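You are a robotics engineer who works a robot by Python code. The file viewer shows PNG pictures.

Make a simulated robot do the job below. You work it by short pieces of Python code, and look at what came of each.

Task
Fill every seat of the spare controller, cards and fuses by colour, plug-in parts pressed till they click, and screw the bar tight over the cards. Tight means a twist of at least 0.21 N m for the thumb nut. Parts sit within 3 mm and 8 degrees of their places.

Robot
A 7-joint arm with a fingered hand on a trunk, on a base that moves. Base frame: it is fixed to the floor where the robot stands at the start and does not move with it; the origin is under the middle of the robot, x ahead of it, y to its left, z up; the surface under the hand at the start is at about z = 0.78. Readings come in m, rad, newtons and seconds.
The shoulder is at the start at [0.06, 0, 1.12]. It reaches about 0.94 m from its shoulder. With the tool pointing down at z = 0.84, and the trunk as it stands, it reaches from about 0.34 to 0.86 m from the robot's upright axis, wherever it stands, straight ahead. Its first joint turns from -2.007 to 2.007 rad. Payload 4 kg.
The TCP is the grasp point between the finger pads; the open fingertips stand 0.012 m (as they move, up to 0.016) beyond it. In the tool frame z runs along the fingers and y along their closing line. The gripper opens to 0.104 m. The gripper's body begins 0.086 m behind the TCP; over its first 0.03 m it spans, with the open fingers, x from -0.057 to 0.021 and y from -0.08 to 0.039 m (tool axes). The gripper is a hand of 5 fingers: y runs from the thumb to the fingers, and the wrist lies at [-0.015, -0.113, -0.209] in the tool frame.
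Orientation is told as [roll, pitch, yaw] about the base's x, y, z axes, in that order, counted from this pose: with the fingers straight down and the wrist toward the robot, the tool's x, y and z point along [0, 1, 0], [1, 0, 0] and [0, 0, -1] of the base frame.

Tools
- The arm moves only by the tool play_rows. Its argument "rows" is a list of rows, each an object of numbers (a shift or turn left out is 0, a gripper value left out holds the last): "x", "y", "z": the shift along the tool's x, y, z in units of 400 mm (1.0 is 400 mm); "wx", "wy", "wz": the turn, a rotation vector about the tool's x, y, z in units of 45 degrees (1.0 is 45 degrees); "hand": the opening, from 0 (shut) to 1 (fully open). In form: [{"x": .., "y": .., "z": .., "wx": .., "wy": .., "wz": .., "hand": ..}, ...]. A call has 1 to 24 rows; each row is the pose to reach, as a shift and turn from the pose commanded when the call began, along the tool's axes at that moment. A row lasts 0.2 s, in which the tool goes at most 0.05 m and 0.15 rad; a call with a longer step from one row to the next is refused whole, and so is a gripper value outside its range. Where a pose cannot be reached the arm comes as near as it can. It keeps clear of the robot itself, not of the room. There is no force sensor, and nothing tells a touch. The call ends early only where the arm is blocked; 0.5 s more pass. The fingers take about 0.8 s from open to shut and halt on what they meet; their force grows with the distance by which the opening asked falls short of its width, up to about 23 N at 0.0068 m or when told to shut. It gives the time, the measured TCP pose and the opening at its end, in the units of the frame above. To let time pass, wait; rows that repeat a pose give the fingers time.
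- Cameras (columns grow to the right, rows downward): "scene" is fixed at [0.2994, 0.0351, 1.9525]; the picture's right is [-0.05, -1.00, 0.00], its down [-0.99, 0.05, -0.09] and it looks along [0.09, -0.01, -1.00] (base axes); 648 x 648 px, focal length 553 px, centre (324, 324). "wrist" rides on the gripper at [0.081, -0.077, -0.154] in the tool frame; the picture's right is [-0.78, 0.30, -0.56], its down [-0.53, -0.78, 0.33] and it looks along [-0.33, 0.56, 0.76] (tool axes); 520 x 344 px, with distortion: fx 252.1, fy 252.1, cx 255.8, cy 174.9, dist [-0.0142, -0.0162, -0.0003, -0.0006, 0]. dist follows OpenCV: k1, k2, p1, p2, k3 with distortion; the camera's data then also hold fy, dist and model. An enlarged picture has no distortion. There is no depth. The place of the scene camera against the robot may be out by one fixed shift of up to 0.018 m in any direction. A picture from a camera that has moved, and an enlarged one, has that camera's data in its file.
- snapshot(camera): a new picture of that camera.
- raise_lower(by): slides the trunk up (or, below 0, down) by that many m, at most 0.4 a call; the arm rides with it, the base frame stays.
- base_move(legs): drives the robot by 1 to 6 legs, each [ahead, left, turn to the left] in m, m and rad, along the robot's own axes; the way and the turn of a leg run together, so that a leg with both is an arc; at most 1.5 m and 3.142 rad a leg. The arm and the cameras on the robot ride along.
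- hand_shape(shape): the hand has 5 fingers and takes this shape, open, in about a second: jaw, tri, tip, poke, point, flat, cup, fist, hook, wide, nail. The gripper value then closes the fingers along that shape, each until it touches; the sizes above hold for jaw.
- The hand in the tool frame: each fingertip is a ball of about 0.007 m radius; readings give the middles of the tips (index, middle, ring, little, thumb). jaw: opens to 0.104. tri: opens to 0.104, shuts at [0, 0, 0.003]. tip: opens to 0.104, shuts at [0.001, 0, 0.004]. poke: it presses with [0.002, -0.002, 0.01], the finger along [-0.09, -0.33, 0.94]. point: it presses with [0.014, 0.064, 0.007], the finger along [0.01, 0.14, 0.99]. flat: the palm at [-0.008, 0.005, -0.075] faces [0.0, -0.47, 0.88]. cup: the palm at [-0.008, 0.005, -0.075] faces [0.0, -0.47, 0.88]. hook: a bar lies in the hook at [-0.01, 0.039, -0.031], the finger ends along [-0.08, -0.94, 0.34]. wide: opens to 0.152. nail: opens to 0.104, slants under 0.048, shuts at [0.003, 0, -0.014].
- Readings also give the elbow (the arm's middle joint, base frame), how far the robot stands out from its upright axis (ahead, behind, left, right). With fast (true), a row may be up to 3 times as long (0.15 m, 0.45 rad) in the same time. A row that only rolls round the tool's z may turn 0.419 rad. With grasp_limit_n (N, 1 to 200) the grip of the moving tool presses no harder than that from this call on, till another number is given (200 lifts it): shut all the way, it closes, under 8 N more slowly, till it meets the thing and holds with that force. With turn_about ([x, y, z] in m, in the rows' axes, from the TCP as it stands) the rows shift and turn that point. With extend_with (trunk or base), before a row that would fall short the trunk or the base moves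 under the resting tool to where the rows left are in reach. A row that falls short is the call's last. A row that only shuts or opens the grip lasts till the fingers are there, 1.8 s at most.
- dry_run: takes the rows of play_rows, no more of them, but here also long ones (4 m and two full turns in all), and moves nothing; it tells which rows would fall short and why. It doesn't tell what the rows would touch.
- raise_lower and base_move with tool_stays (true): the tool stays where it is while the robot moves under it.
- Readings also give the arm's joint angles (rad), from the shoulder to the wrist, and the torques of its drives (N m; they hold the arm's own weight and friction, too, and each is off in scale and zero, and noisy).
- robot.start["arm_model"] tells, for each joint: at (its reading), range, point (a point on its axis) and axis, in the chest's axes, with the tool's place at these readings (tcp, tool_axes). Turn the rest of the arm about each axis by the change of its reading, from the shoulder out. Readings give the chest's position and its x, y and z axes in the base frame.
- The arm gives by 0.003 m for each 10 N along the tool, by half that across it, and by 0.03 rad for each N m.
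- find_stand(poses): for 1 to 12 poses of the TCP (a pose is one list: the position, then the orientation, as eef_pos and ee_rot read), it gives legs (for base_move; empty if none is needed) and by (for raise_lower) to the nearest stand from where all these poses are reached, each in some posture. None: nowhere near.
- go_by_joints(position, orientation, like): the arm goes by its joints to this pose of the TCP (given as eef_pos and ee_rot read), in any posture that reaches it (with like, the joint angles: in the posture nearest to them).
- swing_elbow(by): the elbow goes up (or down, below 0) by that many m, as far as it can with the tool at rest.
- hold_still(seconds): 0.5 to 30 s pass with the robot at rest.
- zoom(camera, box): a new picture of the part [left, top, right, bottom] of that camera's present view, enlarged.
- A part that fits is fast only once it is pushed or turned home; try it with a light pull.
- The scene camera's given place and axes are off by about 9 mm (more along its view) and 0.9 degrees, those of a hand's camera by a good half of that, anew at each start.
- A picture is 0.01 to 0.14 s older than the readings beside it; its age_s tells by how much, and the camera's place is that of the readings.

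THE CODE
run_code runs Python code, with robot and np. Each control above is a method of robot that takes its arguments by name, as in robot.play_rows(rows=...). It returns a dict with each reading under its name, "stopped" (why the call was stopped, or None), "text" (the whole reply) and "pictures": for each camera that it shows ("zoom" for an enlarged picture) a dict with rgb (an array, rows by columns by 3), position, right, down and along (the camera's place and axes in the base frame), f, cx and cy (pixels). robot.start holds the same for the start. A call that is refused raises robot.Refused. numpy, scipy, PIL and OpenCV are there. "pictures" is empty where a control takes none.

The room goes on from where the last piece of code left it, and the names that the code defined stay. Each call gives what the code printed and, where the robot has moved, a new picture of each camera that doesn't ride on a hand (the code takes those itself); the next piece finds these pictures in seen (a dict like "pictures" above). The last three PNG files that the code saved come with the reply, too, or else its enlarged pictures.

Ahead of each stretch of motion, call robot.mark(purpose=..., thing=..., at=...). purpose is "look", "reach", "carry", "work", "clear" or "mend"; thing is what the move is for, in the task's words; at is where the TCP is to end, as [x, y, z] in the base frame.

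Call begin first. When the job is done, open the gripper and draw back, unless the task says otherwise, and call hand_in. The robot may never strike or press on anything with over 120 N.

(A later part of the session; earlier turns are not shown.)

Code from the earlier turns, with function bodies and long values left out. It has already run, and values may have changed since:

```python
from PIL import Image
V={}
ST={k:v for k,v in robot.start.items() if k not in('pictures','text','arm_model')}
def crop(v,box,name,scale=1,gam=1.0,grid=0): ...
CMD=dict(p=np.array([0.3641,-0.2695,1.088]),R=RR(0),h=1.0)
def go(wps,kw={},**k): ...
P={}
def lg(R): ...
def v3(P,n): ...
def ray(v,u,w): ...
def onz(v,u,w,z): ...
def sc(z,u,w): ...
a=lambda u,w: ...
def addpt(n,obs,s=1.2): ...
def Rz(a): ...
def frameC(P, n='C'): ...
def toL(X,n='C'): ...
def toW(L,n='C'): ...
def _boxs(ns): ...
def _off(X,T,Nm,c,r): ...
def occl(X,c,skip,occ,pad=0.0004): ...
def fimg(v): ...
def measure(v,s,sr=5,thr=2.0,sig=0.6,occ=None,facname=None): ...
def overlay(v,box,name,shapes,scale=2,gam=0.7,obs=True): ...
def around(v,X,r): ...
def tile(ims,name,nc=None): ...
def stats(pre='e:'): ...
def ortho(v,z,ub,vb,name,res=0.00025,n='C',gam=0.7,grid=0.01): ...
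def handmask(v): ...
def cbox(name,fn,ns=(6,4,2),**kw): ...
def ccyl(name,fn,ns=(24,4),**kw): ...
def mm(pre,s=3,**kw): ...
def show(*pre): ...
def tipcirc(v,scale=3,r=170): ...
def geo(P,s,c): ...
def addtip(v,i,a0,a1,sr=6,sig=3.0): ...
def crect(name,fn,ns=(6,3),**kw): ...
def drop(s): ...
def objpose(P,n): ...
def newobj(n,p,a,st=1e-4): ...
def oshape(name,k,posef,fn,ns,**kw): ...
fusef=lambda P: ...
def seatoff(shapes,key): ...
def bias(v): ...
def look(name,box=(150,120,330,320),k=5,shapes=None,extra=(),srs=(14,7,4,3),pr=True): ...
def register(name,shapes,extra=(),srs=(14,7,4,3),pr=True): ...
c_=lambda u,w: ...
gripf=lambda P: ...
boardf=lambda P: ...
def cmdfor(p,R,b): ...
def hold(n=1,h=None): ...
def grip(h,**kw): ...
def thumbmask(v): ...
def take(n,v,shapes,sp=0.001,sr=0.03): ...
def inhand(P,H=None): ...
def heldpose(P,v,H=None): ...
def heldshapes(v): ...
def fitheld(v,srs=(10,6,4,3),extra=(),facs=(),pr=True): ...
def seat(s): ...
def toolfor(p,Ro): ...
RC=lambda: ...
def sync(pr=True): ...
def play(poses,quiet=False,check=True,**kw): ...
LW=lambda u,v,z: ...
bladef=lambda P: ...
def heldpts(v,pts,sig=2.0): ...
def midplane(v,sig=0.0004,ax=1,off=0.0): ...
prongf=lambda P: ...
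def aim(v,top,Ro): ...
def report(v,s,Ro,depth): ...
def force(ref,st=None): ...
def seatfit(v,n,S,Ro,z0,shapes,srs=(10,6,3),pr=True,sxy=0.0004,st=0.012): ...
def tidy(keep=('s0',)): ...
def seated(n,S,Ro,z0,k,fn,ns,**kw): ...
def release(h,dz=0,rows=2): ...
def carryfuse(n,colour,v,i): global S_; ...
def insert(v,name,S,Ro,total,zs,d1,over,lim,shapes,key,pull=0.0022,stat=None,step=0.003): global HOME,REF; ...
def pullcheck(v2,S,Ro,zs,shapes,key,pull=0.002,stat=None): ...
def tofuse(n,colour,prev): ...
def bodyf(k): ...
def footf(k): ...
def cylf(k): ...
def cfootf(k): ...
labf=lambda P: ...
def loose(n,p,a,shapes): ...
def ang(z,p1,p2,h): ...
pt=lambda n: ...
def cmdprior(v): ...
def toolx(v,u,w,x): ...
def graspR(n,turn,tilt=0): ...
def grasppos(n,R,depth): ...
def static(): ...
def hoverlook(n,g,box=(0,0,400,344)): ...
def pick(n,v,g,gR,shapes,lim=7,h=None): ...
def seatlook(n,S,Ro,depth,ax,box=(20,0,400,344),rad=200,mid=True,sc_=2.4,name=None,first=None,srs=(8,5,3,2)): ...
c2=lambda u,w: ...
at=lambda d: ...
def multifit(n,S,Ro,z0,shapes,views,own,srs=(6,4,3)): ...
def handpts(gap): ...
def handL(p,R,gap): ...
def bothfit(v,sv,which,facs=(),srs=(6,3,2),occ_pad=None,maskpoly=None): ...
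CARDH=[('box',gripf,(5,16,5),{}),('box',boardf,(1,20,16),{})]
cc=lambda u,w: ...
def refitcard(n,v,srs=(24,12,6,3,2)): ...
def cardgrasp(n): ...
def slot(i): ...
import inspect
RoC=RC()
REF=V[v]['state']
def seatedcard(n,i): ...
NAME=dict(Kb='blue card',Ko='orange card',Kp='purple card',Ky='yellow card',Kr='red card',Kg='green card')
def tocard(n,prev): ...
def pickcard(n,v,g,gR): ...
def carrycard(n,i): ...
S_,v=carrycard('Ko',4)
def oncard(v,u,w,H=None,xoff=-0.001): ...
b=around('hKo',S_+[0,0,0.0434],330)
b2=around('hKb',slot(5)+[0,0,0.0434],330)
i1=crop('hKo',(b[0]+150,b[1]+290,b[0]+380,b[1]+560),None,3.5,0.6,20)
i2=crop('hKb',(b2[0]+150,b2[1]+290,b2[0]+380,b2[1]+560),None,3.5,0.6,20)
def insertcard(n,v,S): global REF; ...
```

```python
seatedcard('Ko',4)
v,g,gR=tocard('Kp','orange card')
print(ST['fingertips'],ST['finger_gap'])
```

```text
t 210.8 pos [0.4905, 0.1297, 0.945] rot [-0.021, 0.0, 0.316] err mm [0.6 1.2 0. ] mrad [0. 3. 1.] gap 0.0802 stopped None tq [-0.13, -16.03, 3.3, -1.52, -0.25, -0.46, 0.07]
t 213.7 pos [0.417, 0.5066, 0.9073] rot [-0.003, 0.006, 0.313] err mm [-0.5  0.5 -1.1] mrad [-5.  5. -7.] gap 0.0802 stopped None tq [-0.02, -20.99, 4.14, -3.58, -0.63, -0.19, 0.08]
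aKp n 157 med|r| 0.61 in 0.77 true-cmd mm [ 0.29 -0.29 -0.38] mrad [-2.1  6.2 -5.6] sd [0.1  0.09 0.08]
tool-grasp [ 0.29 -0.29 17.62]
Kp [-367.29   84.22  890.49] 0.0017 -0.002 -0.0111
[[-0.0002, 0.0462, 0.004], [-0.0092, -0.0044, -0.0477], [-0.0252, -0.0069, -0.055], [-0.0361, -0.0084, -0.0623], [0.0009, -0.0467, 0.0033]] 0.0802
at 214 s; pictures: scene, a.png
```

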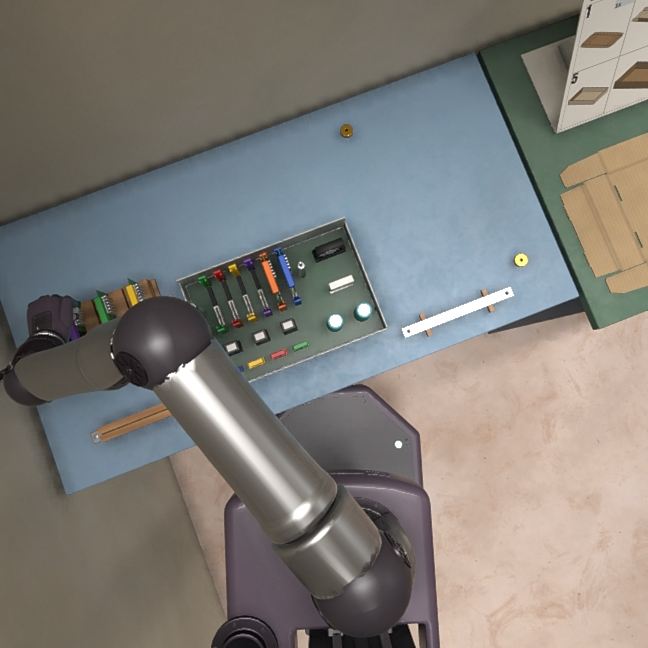

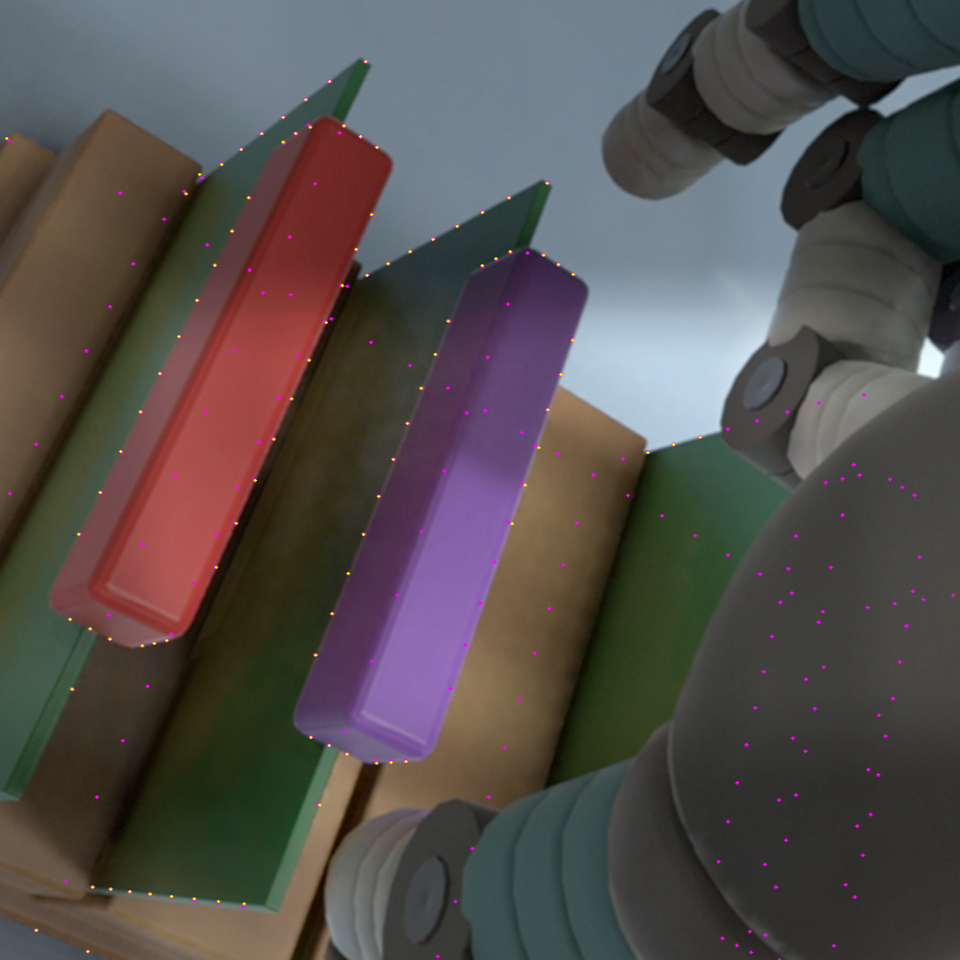

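```python
v=pickcard('Kp',v,g,gR);print(ST['finger_gap'])
ok=lambda n:0.056<ST['finger_gap']<0.061 and np.abs(v3(P,n+'h.p')).max()<0.002 and np.abs(v3(P,n+'h.r')).max()<0.04
if ok('Kp'):
    os_=Image.open('b.png');os_.save('a.png')
    S_,v=carrycard('Kp',3)
```

```text
t 214.4 pos [0.4187, 0.5063, 0.8915] rot [0.001, -0.001, 0.324] err mm [ 1.4 -0.2  1. ] mrad [-1.  6. -1.] gap 0.0802 stopped None tq [0.34, -21.32, 4.27, -3.33, -0.58, -0.25, 0.05]
t 216.2 pos [0.4187, 0.5059, 0.8914] rot [0.001, -0.001, 0.324] err mm [ 1.4 -0.6  0.9] mrad [-1.  6. -1.] gap 0.0584 stopped None tq [-0.39, -21.1, 4.23, -3.35, -0.6, -0.32, 0.11]
tips [0.0001, 0.0354, 0.0043] [-0.009, -0.0038, -0.0532] [-0.0005, -0.0387, 0.0032]
gKp n 100 med|r| 0.57 in 0.78 true-cmd mm [0.68 0.18 0.29] mrad [ 1.1  5.8 -2.5] sd [0.11 0.09 0.09]
held n 67 med|r| 0.23 in 1.00 p [-0.28 -0.76  0.5 ] r [12.  4. 14.] sd [0.07 0.07 0.13] [2. 2. 1.]
0.0584
t 220.2 pos [0.4817, 0.1538, 0.9497] rot [0.001, -0.003, 0.329] err mm [ 1.3 -1.4  0.8] mrad [ 0. -1. -3.] gap 0.0591 stopped None tq [-0.1, -15.24, 4.21, -1.69, -0.49, -0.51, 0.09]
hKp n 338 med|r| 0.37 in 0.86 true-cmd mm [ 0.3  -0.54  0.51] mrad [ 1.5 -2.  -0.7] sd [0.1  0.1  0.05]
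held n 91 med|r| 0.42 in 0.89 p [-0.91 -0.29  1.25] r [26. 26.  8.] sd [0.07 0.08 0.13] [1. 1. 1.]
top-seat [  1.27  -0.25 142.19] rot(u,v,z) mrad [-12.  22.   5.] foot [-0.64 -1.3  55.41]
[[0.0001, 0.0354, 0.0043], [-0.0087, -0.0018, -0.0592], [-0.0258, -0.0037, -0.0662], [-0.0368, -0.0043, -0.071], [-0.0005, -0.0387, 0.0032]]
at 220 s; pictures: scene, a.png, b.png
```

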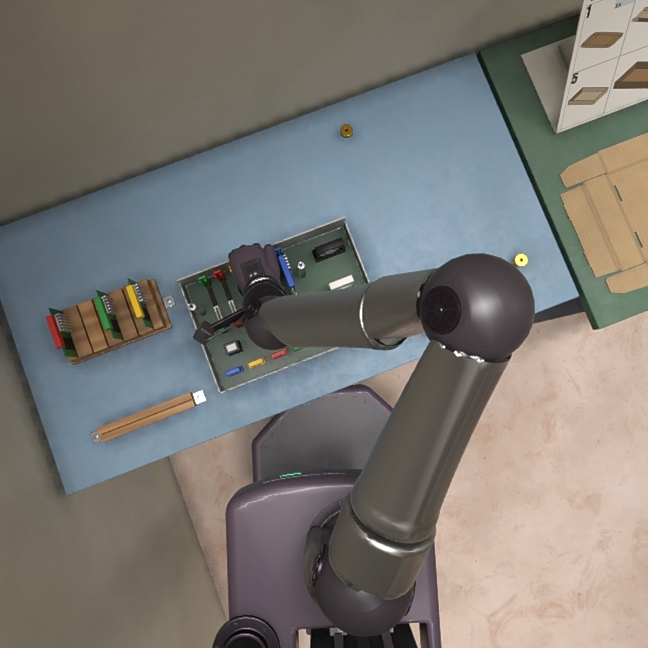

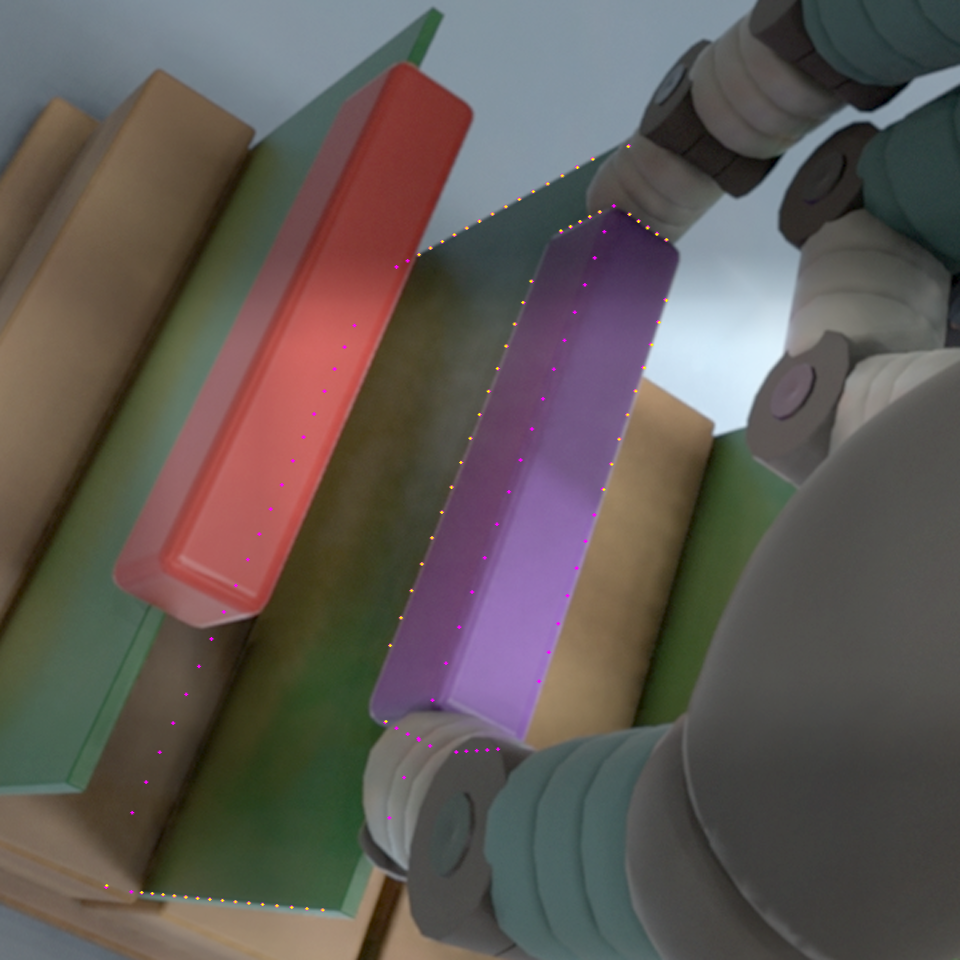

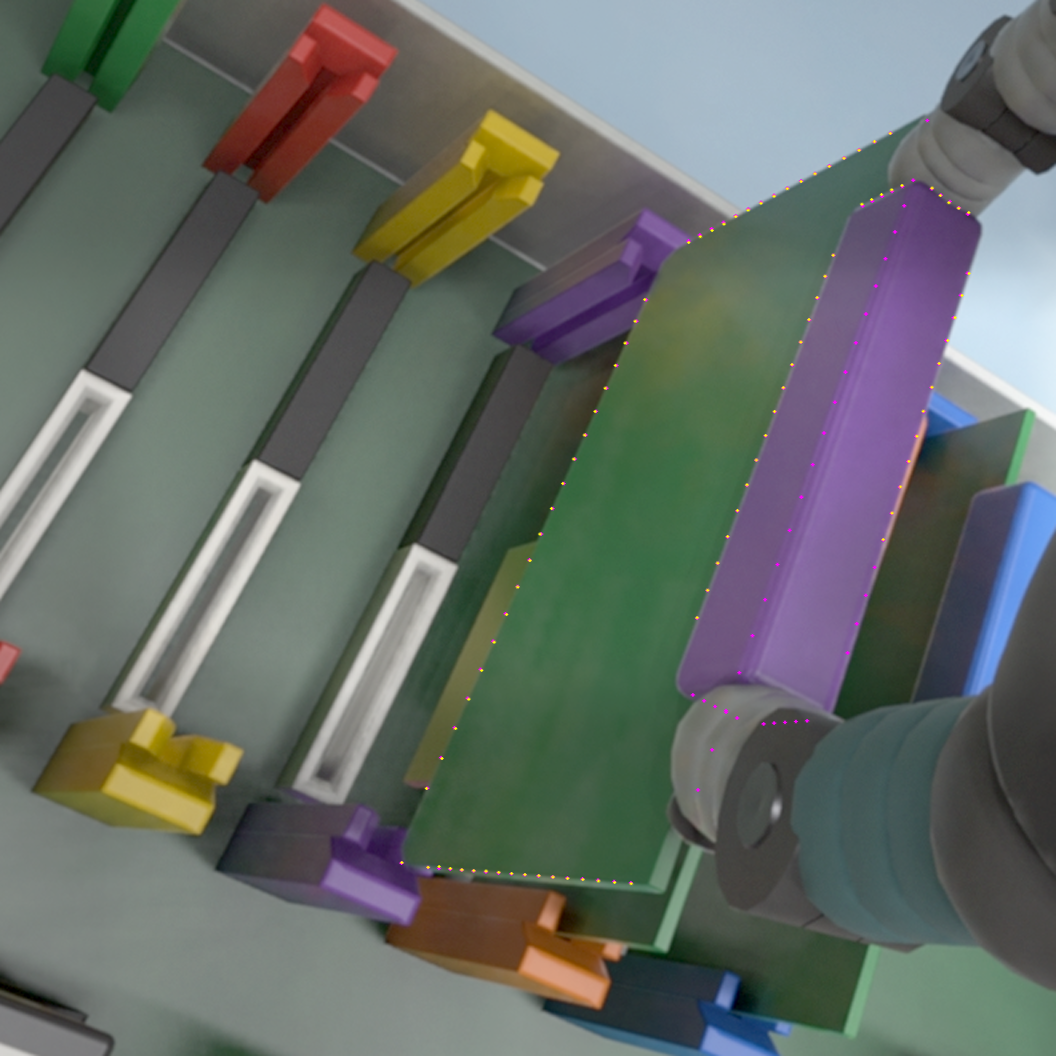

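```python
src=inspect.getsource(insertcard).replace('pull=0.0027','pull=0.002').replace("(0.003,0.006,0.009,0.012,0.0145)","(0.003,0.006,0.009,0.012,0.015)");exec(src)
v2=insertcard('Kp',v,S_)
```

```text
t 222.7 pos [0.4812, 0.1569, 0.9026] rot [-0.022, -0.016, 0.324] err mm [ 1.5 -0.3  2.9] mrad [-0. -3. -3.] gap 0.0591 stopped None tq [-0.21, -13.09, 2.32, 0.26, -0.05, -0.15, 0.04]
F [ 2.67  1.26  3.54 -0.01  0.08  0.01]
t 224.0 pos [0.4802, 0.1562, 0.893] rot [-0.022, -0.015, 0.324] err mm [ 0.5 -1.   8.3] mrad [-0. -2. -3.] gap 0.057 stopped None tq [-0.85, -9.69, -0.24, 0.18, 0.53, 0.57, -0.18]
F [ 1.44  0.04 15.53  0.06  0.03 -0.11] [0.0, 0.0345, 0.0044] [-0.0009, -0.0376, 0.0021]
pKp n 247 med|r| 0.45 in 0.89 true-cmd mm [ 0.94 -0.38  8.2 ] mrad [-0.3 -1.9 -4.8] sd [0.08 0.08 0.05]
seatfit PKp 83 med 0.53 in 0.77 top-seat [-1.13 -0.68 89.64] sdz 0.12 tilt -0.003 -0.006 yaw -0.002
t 224.6 pos [0.4797, 0.1562, 0.8937] rot [-0.022, -0.01, 0.321] err mm [-0.  -1.  -2.5] mrad [-2.  3. -6.] gap 0.0576 stopped None tq [-0.14, -16.69, 6.19, 0.91, -0.75, -0.24, 0.11]
pull F [  5.8   1.1 -10.7]
qKp n 171 med|r| 0.44 in 0.89 true-cmd mm [ 0.62 -0.62 -1.63] mrad [-2.   2.8 -7.1] sd [0.25 0.25 0.12]
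seatfit PKp 79 med 0.58 in 0.84 top-seat [-1.14 -0.52 89.68] sdz 0.15 tilt -0.004 -0.003 yaw -0.002
(np.float64(0.08968434763640498), array([  5.8331,   1.0772, -10.7421,  -0.03  ,   0.042 ,  -0.0575]))
at 225 s; pictures: scene, b.png, c.png
```

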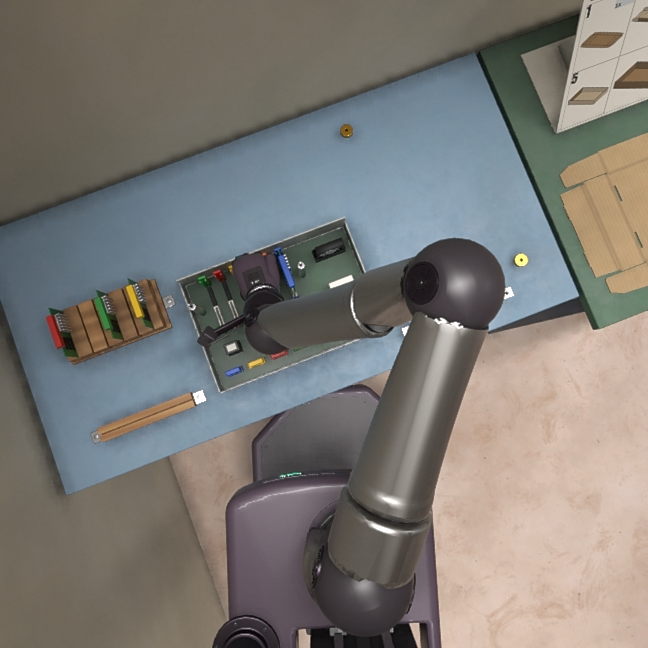

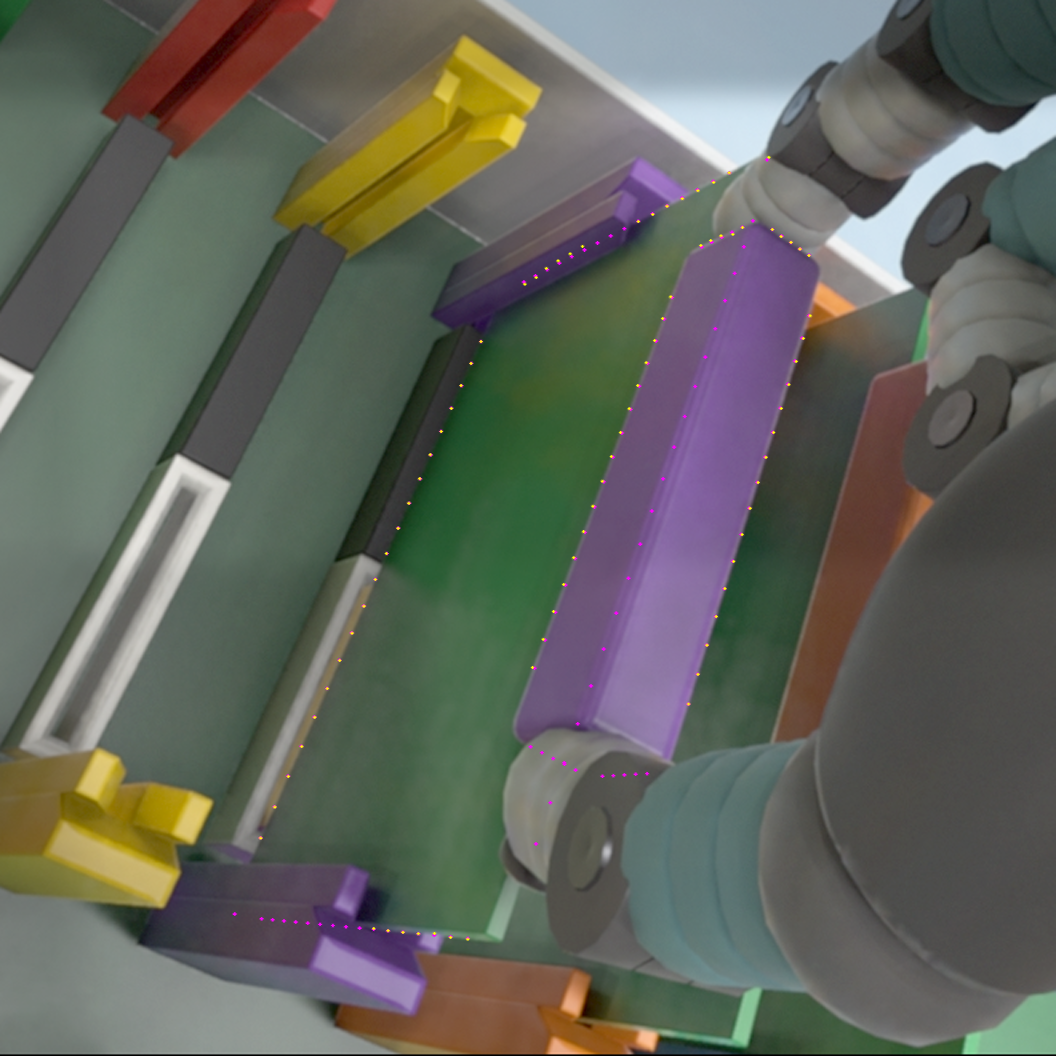

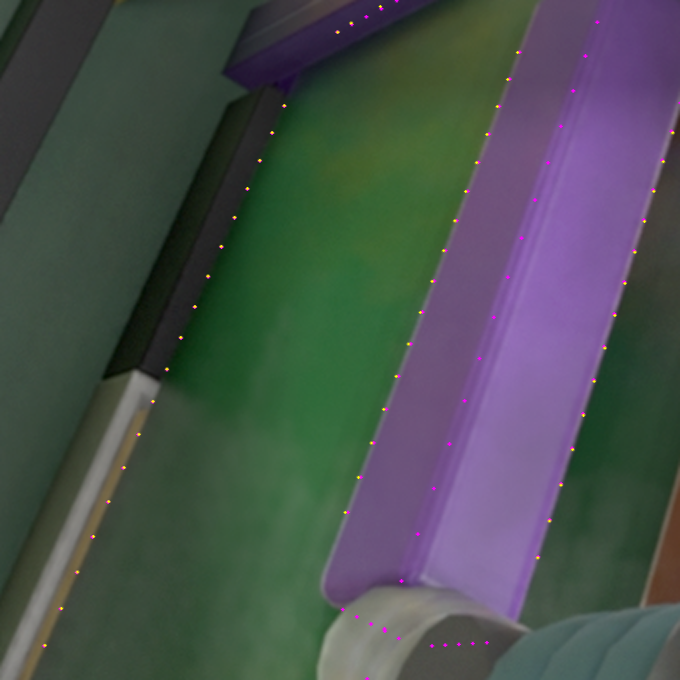

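```python
seatedcard('Kp',3)
v,g,gR=tocard('Ky','purple card')
print(ST['fingertips'],ST['finger_gap'])
```

```text
t 226.1 pos [0.479, 0.1614, 0.9461] rot [-0.022, -0.013, 0.324] err mm [0.5 0.4 1.1] mrad [-1.  0. -3.] gap 0.0795 stopped None tq [-0.19, -15.96, 4.27, -0.91, -0.36, -0.36, 0.05]
t 228.5 pos [0.4582, 0.3839, 0.9087] rot [0.002, 0.001, 0.324] err mm [ 0.4 -0.9  0.2] mrad [2. 2. 4.] gap 0.0795 stopped None tq [-0.2, -18.17, 4.66, -2.04, -0.62, -0.36, 0.13]
aKy n 174 med|r| 0.33 in 0.91 true-cmd mm [-0.59 -0.7   0.7 ] mrad [3.7 1.6 2.6] sd [0.09 0.06 0.04]
tool-grasp [-0.59 -0.7  18.7 ]
Ky [-239.34   84.13  890.75] -0.0002 0.0008 0.0027
[[-0.0007, 0.0463, 0.004], [-0.0092, -0.0036, -0.0474], [-0.025, -0.0069, -0.0543], [-0.0357, -0.0075, -0.0622], [-0.0001, -0.0475, 0.0023]] 0.0795
at 228 s; pictures: scene, a.png
```

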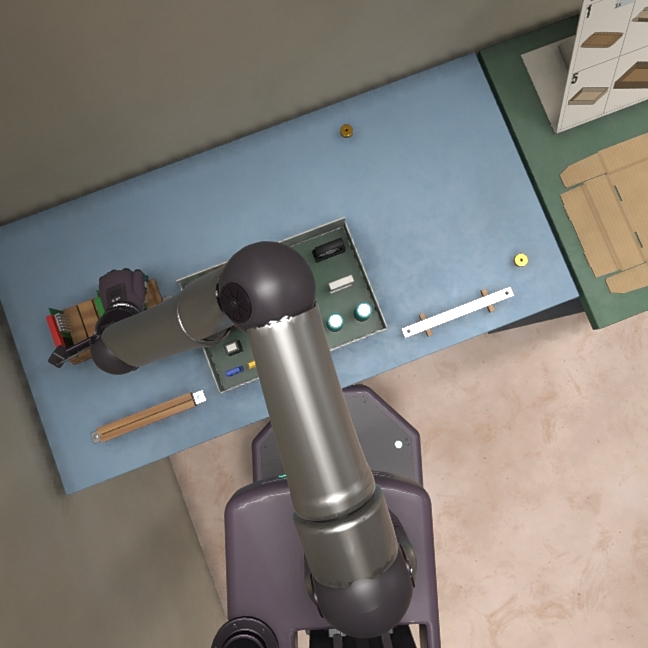

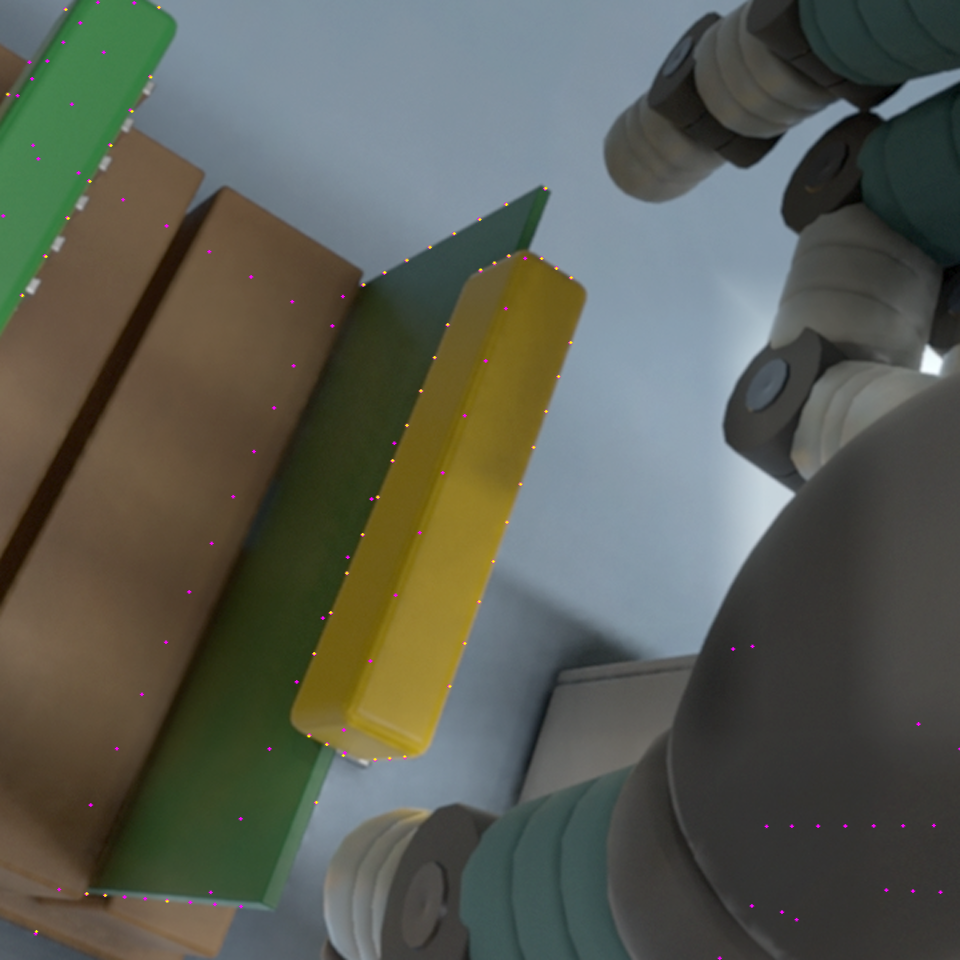

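```python
v=pickcard('Ky',v,g,gR);print(ST['finger_gap'])
if ok('Ky'):
    S_,v=carrycard('Ky',2)
```

```text
t 229.4 pos [0.4581, 0.3855, 0.889] rot [-0.008, 0.004, 0.313] err mm [-0.2  0.  -0.6] mrad [-5.  3. -4.] gap 0.0795 stopped None tq [-0.11, -18.49, 4.71, -1.38, -0.57, -0.38, 0.11]
t 230.8 pos [0.4577, 0.3854, 0.8885] rot [-0.008, 0.004, 0.313] err mm [-0.6 -0.1 -1.1] mrad [-5.  3. -4.] gap 0.0617 stopped None tq [-0.1, -19.52, 5.3, -1.78, -0.45, -0.4, 0.02]
tips [-0.0006, 0.037, 0.0045] [-0.0088, -0.0038, -0.0494] [0.0006, -0.0374, 0.0029]
gKy n 122 med|r| 0.42 in 0.93 true-cmd mm [-0.35 -0.33 -0.19] mrad [-2.2  3.8 -3.5] sd [0.08 0.06 0.04]
held n 72 med|r| 0.16 in 0.88 p [-0.56  0.7  -0.82] r [ 8. 22.  1.] sd [0.08 0.08 0.14] [2. 2. 1.]
0.0617
at 231 s; pictures: scene, b.png
```

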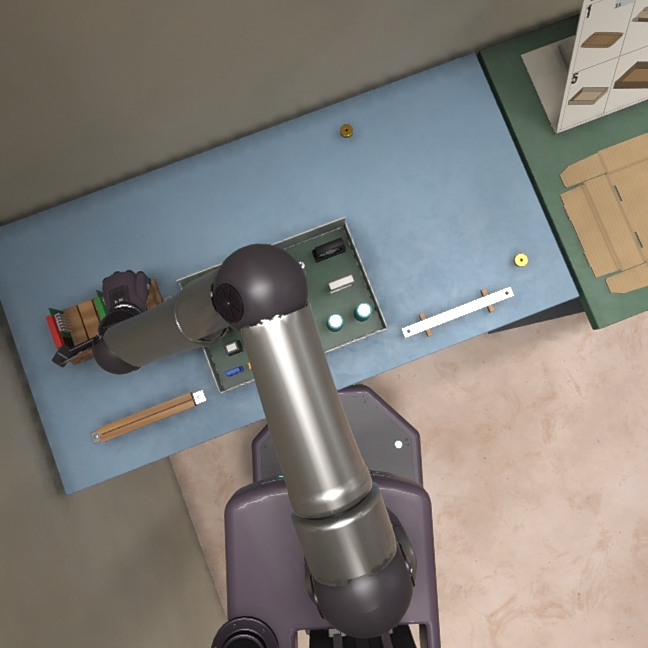

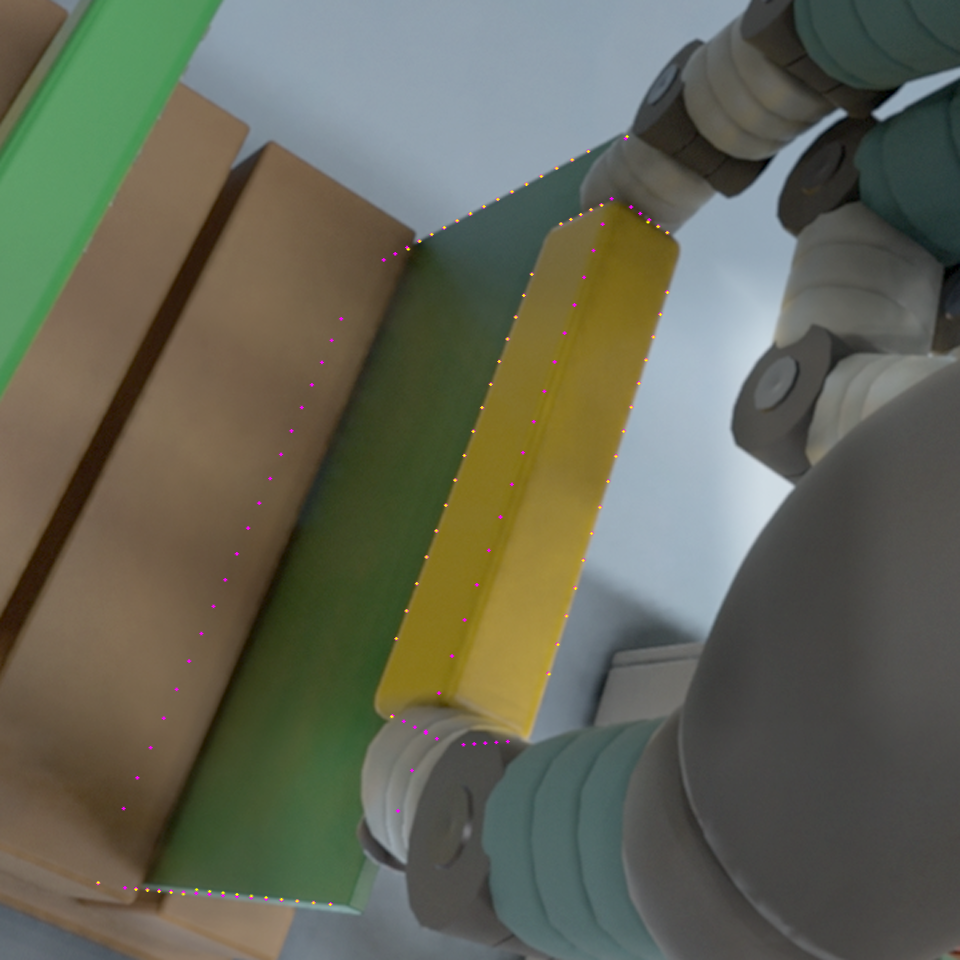

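```python
r=robot.snapshot(camera='wrist');print({k:r[k] for k in('time','finger_gap','fingertips','eef_pos','joint torques') if k in r})
print(force(V['aKy']['state']).round(2))
```

```text
{}
[ 1.88  1.7  -4.05  0.03 -0.09 -0.06]
at 231 s; pictures: none, as the robot has not moved
```

```python
print(r['text'][:1500])
look('g2Ky',(0,0,400,344),4,static());hs=fitheld('g2Ky',srs=(6,3,2))
b=around('gKy',v3(P,'Ky.p')-[0,0,0.005],230)
tile([crop('gKy',b,None,1.6,0.6),crop('g2Ky',b,None,1.6,0.6),crop('gKo',b,None,1.6,0.6)],'a.png',3)
```

```text
taken
g2Ky n 122 med|r| 0.41 in 0.95 true-cmd mm [-0.35 -0.34 -0.19] mrad [-2.2  3.8 -3.5] sd [0.08 0.06 0.04]
held n 71 med|r| 0.15 in 0.90 p [-0.54  0.69 -0.86] r [ 8. 21.  2.] sd [0.08 0.08 0.15] [2. 2. 1.]
at 231 s; pictures: none, as the robot has not moved
```

View a.png

```text
The path a.png is not an absolute path, it should start with `/`. Maybe you meant /a.png?
```

```python
import os;print(os.getcwd())
tile([crop('gKy',b,None,1.3,0.6),crop('g2Ky',b,None,1.3,0.6),crop('gKo',b,None,1.3,0.6)],'d.png',3)
```

```text
/workdir/runs/start0
at 231 s; pictures: d.png
```

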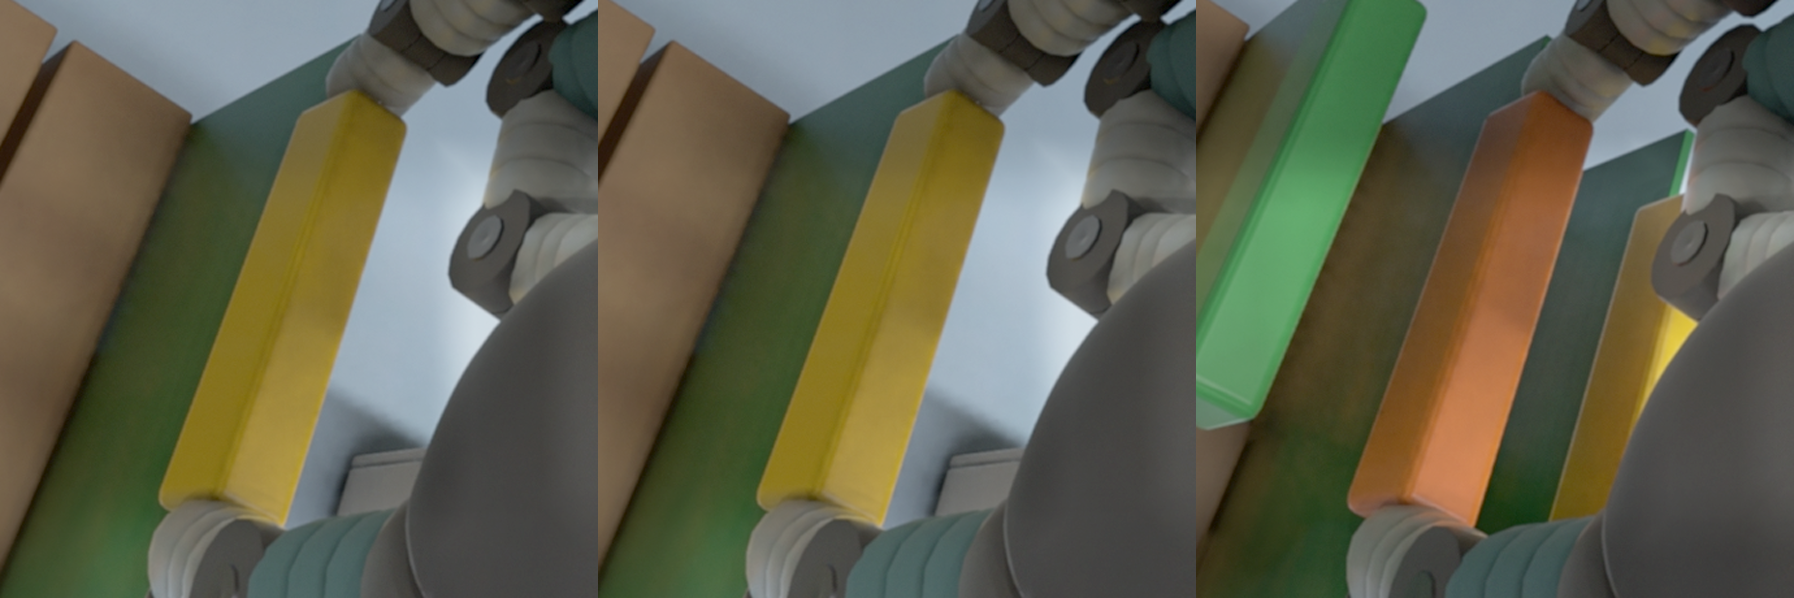

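```python
grip(0.0,grasp_limit_n=8);print(ST['finger_gap'])
if ST['finger_gap']<0.0605:
    S_,v=carrycard('Ky',2)
```

```text
t 231.6 pos [0.4579, 0.385, 0.8887] rot [-0.008, 0.004, 0.313] err mm [-0.4 -0.5 -0.9] mrad [-5.  3. -4.] gap 0.0586 stopped None tq [-0.3, -19.57, 4.92, -2.02, -0.52, -0.39, 0.07]
tips [0.001, 0.0374, 0.004] [-0.0085, -0.0034, -0.0564] [0.0006, -0.0374, 0.0029]
0.0586
t 234.7 pos [0.4698, 0.1849, 0.9477] rot [-0.023, -0.004, 0.323] err mm [ 1.  -0.4  0.2] mrad [-2.  6.  1.] gap 0.0589 stopped None tq [-0.24, -15.15, 4.49, -0.96, -0.57, -0.49, 0.07]
hKy n 283 med|r| 0.36 in 0.87 true-cmd mm [ 0.53 -0.16  0.47] mrad [-3.3  6.1  0.5] sd [0.13 0.1  0.07]
held n 96 med|r| 0.42 in 0.85 p [-1.11  0.54 -1.02] r [10. 27. -9.] sd [0.07 0.08 0.13] [1. 1. 1.]
top-seat [  0.92  -0.55 143.06] rot(u,v,z) mrad [-8.  4. 11.] foot [ 0.55 -1.27 56.26]
[[-0.0003, 0.0376, 0.0039], [-0.0093, -0.0029, -0.0589], [-0.0251, -0.0042, -0.0649], [-0.0365, -0.0049, -0.0707], [-0.0011, -0.0369, 0.0025]]
at 235 s; pictures: scene, b.png
```

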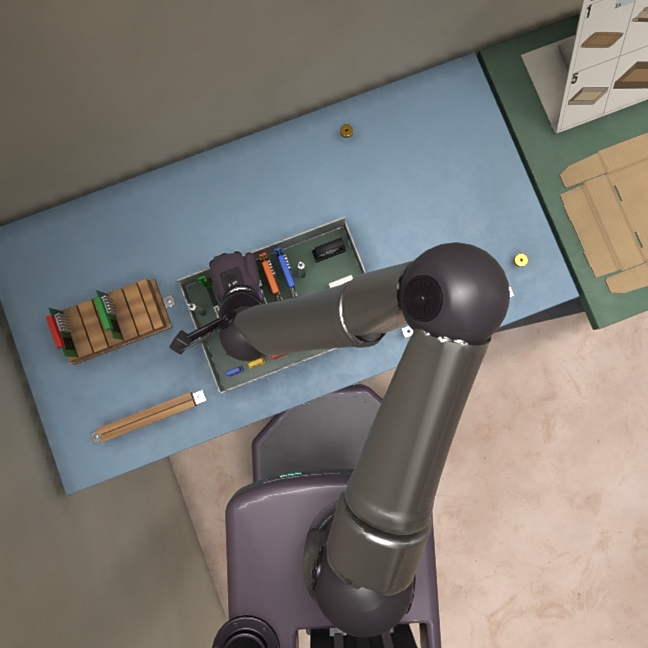

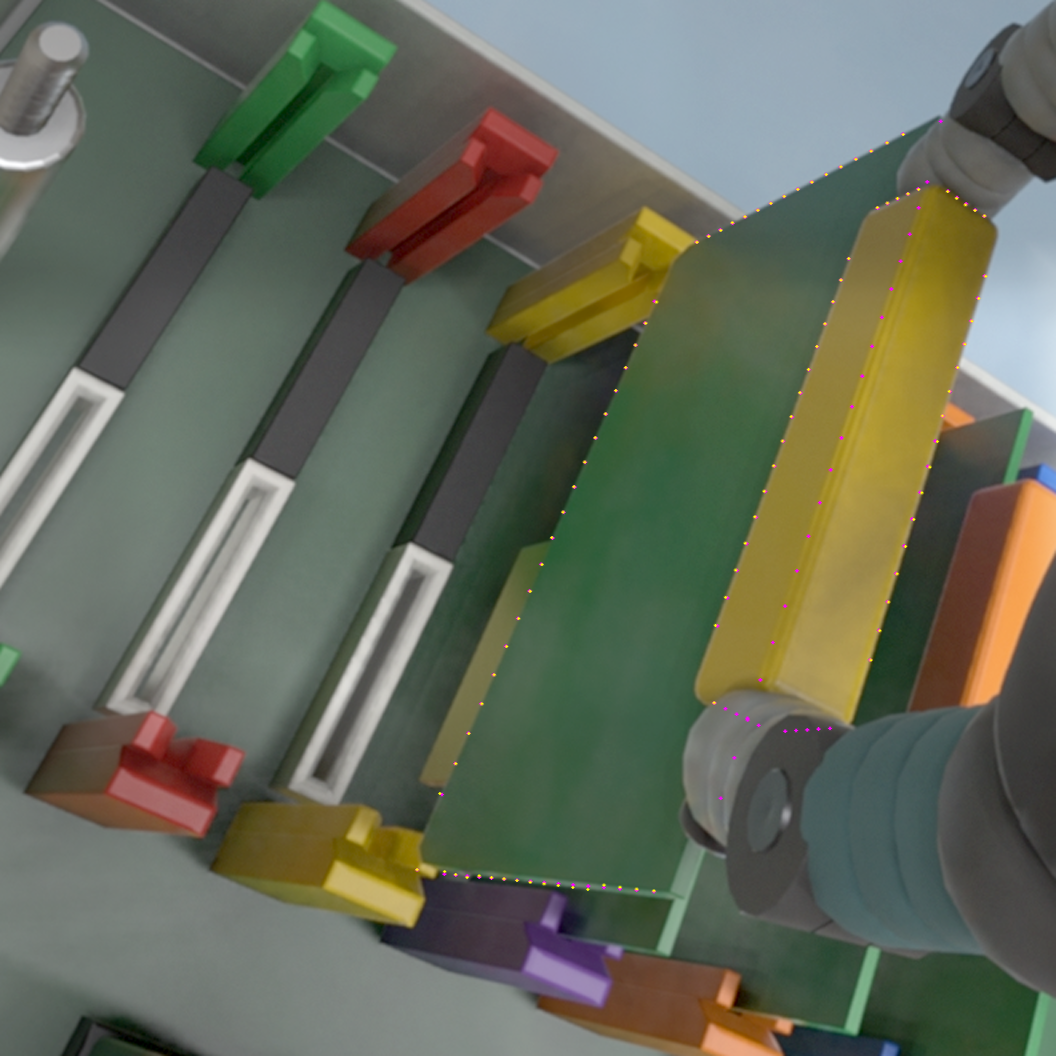

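```python
src=src.replace("[-0.0003,-0.0002,0]","[-0.0001,0,0]").replace("-0.0005*np.clip","-0.0002*np.clip").replace("z>0.0897","z>0.0902");exec(src)
v2=insertcard('Ky',v,S_)
```

```text
t 237.3 pos [0.4701, 0.1858, 0.9009] rot [-0.029, -0.015, 0.314] err mm [ 1.1 -0.8  3.5] mrad [-3.  3.  4.] gap 0.059 stopped None tq [-0.52, -13.41, 2.68, -0.56, -0.08, -0.28, 0.01]
F [0.22 0.38 5.51 0.03 0.01 0.02]
t 238.7 pos [0.4706, 0.1859, 0.8908] rot [-0.027, -0.015, 0.313] err mm [ 1.6 -0.7  8.4] mrad [-1.  4.  3.] gap 0.0556 stopped None tq [-0.29, -8.93, -1.64, 0.13, 0.88, 0.39, -0.23]
F [-0.03  0.92 19.8   0.04  0.02 -0.09] [-0.0002, 0.0364, 0.004] [-0.0017, -0.0367, 0.0016]
pKy n 210 med|r| 0.50 in 0.88 true-cmd mm [0.92 0.4  9.92] mrad [-1.9  2.9 -0.5] sd [0.1  0.07 0.05]
seatfit PKy 92 med 0.57 in 0.64 top-seat [-0.44  0.18 88.34] sdz 0.12 tilt 0.002 -0.007 yaw -0.0
t 239.4 pos [0.4696, 0.1869, 0.893] rot [-0.029, -0.012, 0.309] err mm [ 0.6  0.3 -2.7] mrad [-4.  6. -1.] gap 0.0561 stopped None tq [-0.13, -17.92, 7.13, 0.75, -1.0, -0.67, 0.12]
pull F [  4.4   1.6 -12.9]
qKy n 189 med|r| 0.48 in 0.88 true-cmd mm [ 0.48 -0.29 -1.91] mrad [-4.1  6.1 -1.1] sd [0.11 0.09 0.07]
seatfit PKy 83 med 0.63 in 0.71 top-seat [-0.46  0.31 88.48] sdz 0.14 tilt 0.001 -0.004 yaw 0.001
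(np.float64(0.08848232869292405), array([  4.4016,   1.5757, -12.9104,  -0.0292,   0.0189,  -0.0163]))
at 239 s; pictures: scene, b.png, c.png
```

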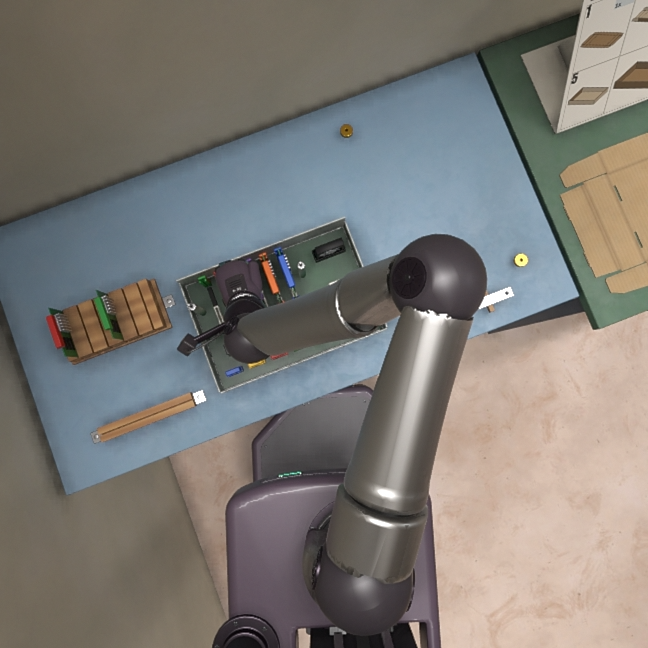

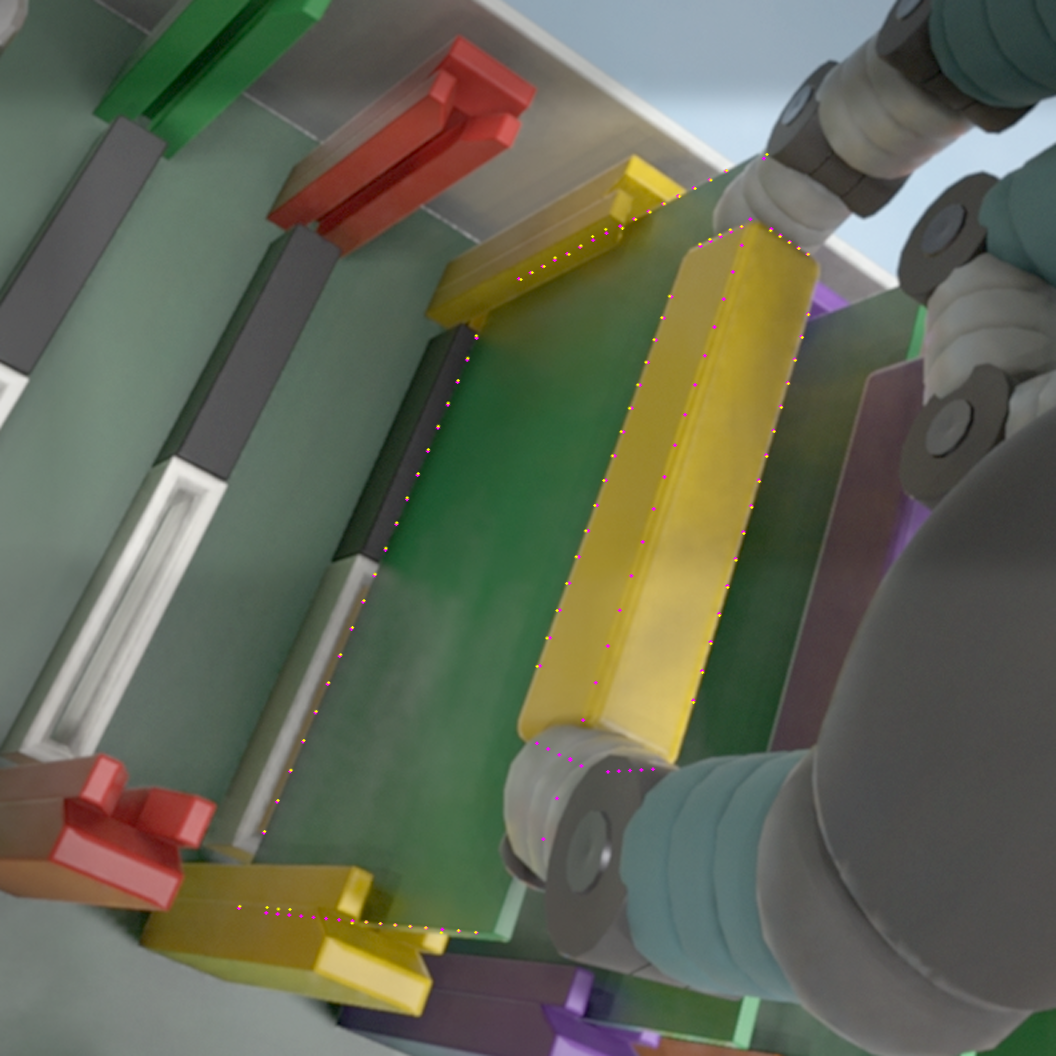

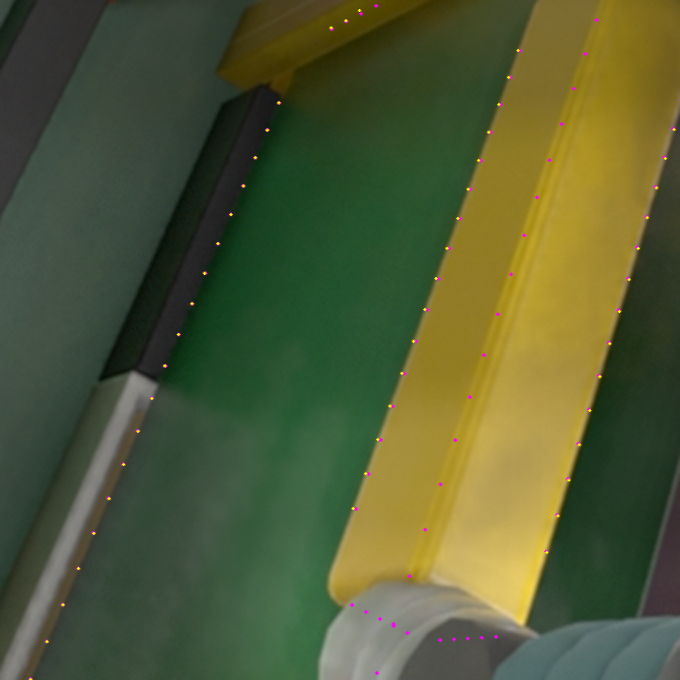

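```python
seatedcard('Ky',2)
v,g,gR=tocard('Kr','yellow card')
print(ST['fingertips'],ST['finger_gap'],ST['elbow'])
```

```text
t 241.0 pos [0.4671, 0.1917, 0.9457] rot [-0.028, -0.016, 0.31] err mm [-0.6  1.3  0.7] mrad [-2.  2. -0.] gap 0.0775 stopped None tq [-0.19, -15.41, 4.31, -1.05, -0.44, -0.32, 0.02]
t 243.7 pos [0.4055, 0.5356, 0.9078] rot [-0.004, 0.002, 0.317] err mm [-2.  -0.8 -0.7] mrad [-4.  1. -3.] gap 0.0775 stopped None tq [-0.08, -21.04, 5.21, -2.59, -0.72, -0.14, 0.07]
aKr n 91 med|r| 0.34 in 0.74 true-cmd mm [-0.33 -0.55 -0.61] mrad [-5.3  1.  -4.7] sd [0.15 0.14 0.11]
tool-grasp [-0.33 -0.55 17.39]
Kr [-399.18   84.24  890.85] -0.0011 -0.0013 0.0031
[[-0.0005, 0.046, 0.0041], [-0.0094, -0.0046, -0.0472], [-0.0245, -0.0074, -0.0547], [-0.0376, -0.008, -0.0622], [-0.001, -0.0482, 0.0032]] 0.0775 [0.3519, 0.1923, 1.3078]
at 244 s; pictures: scene, a.png
```

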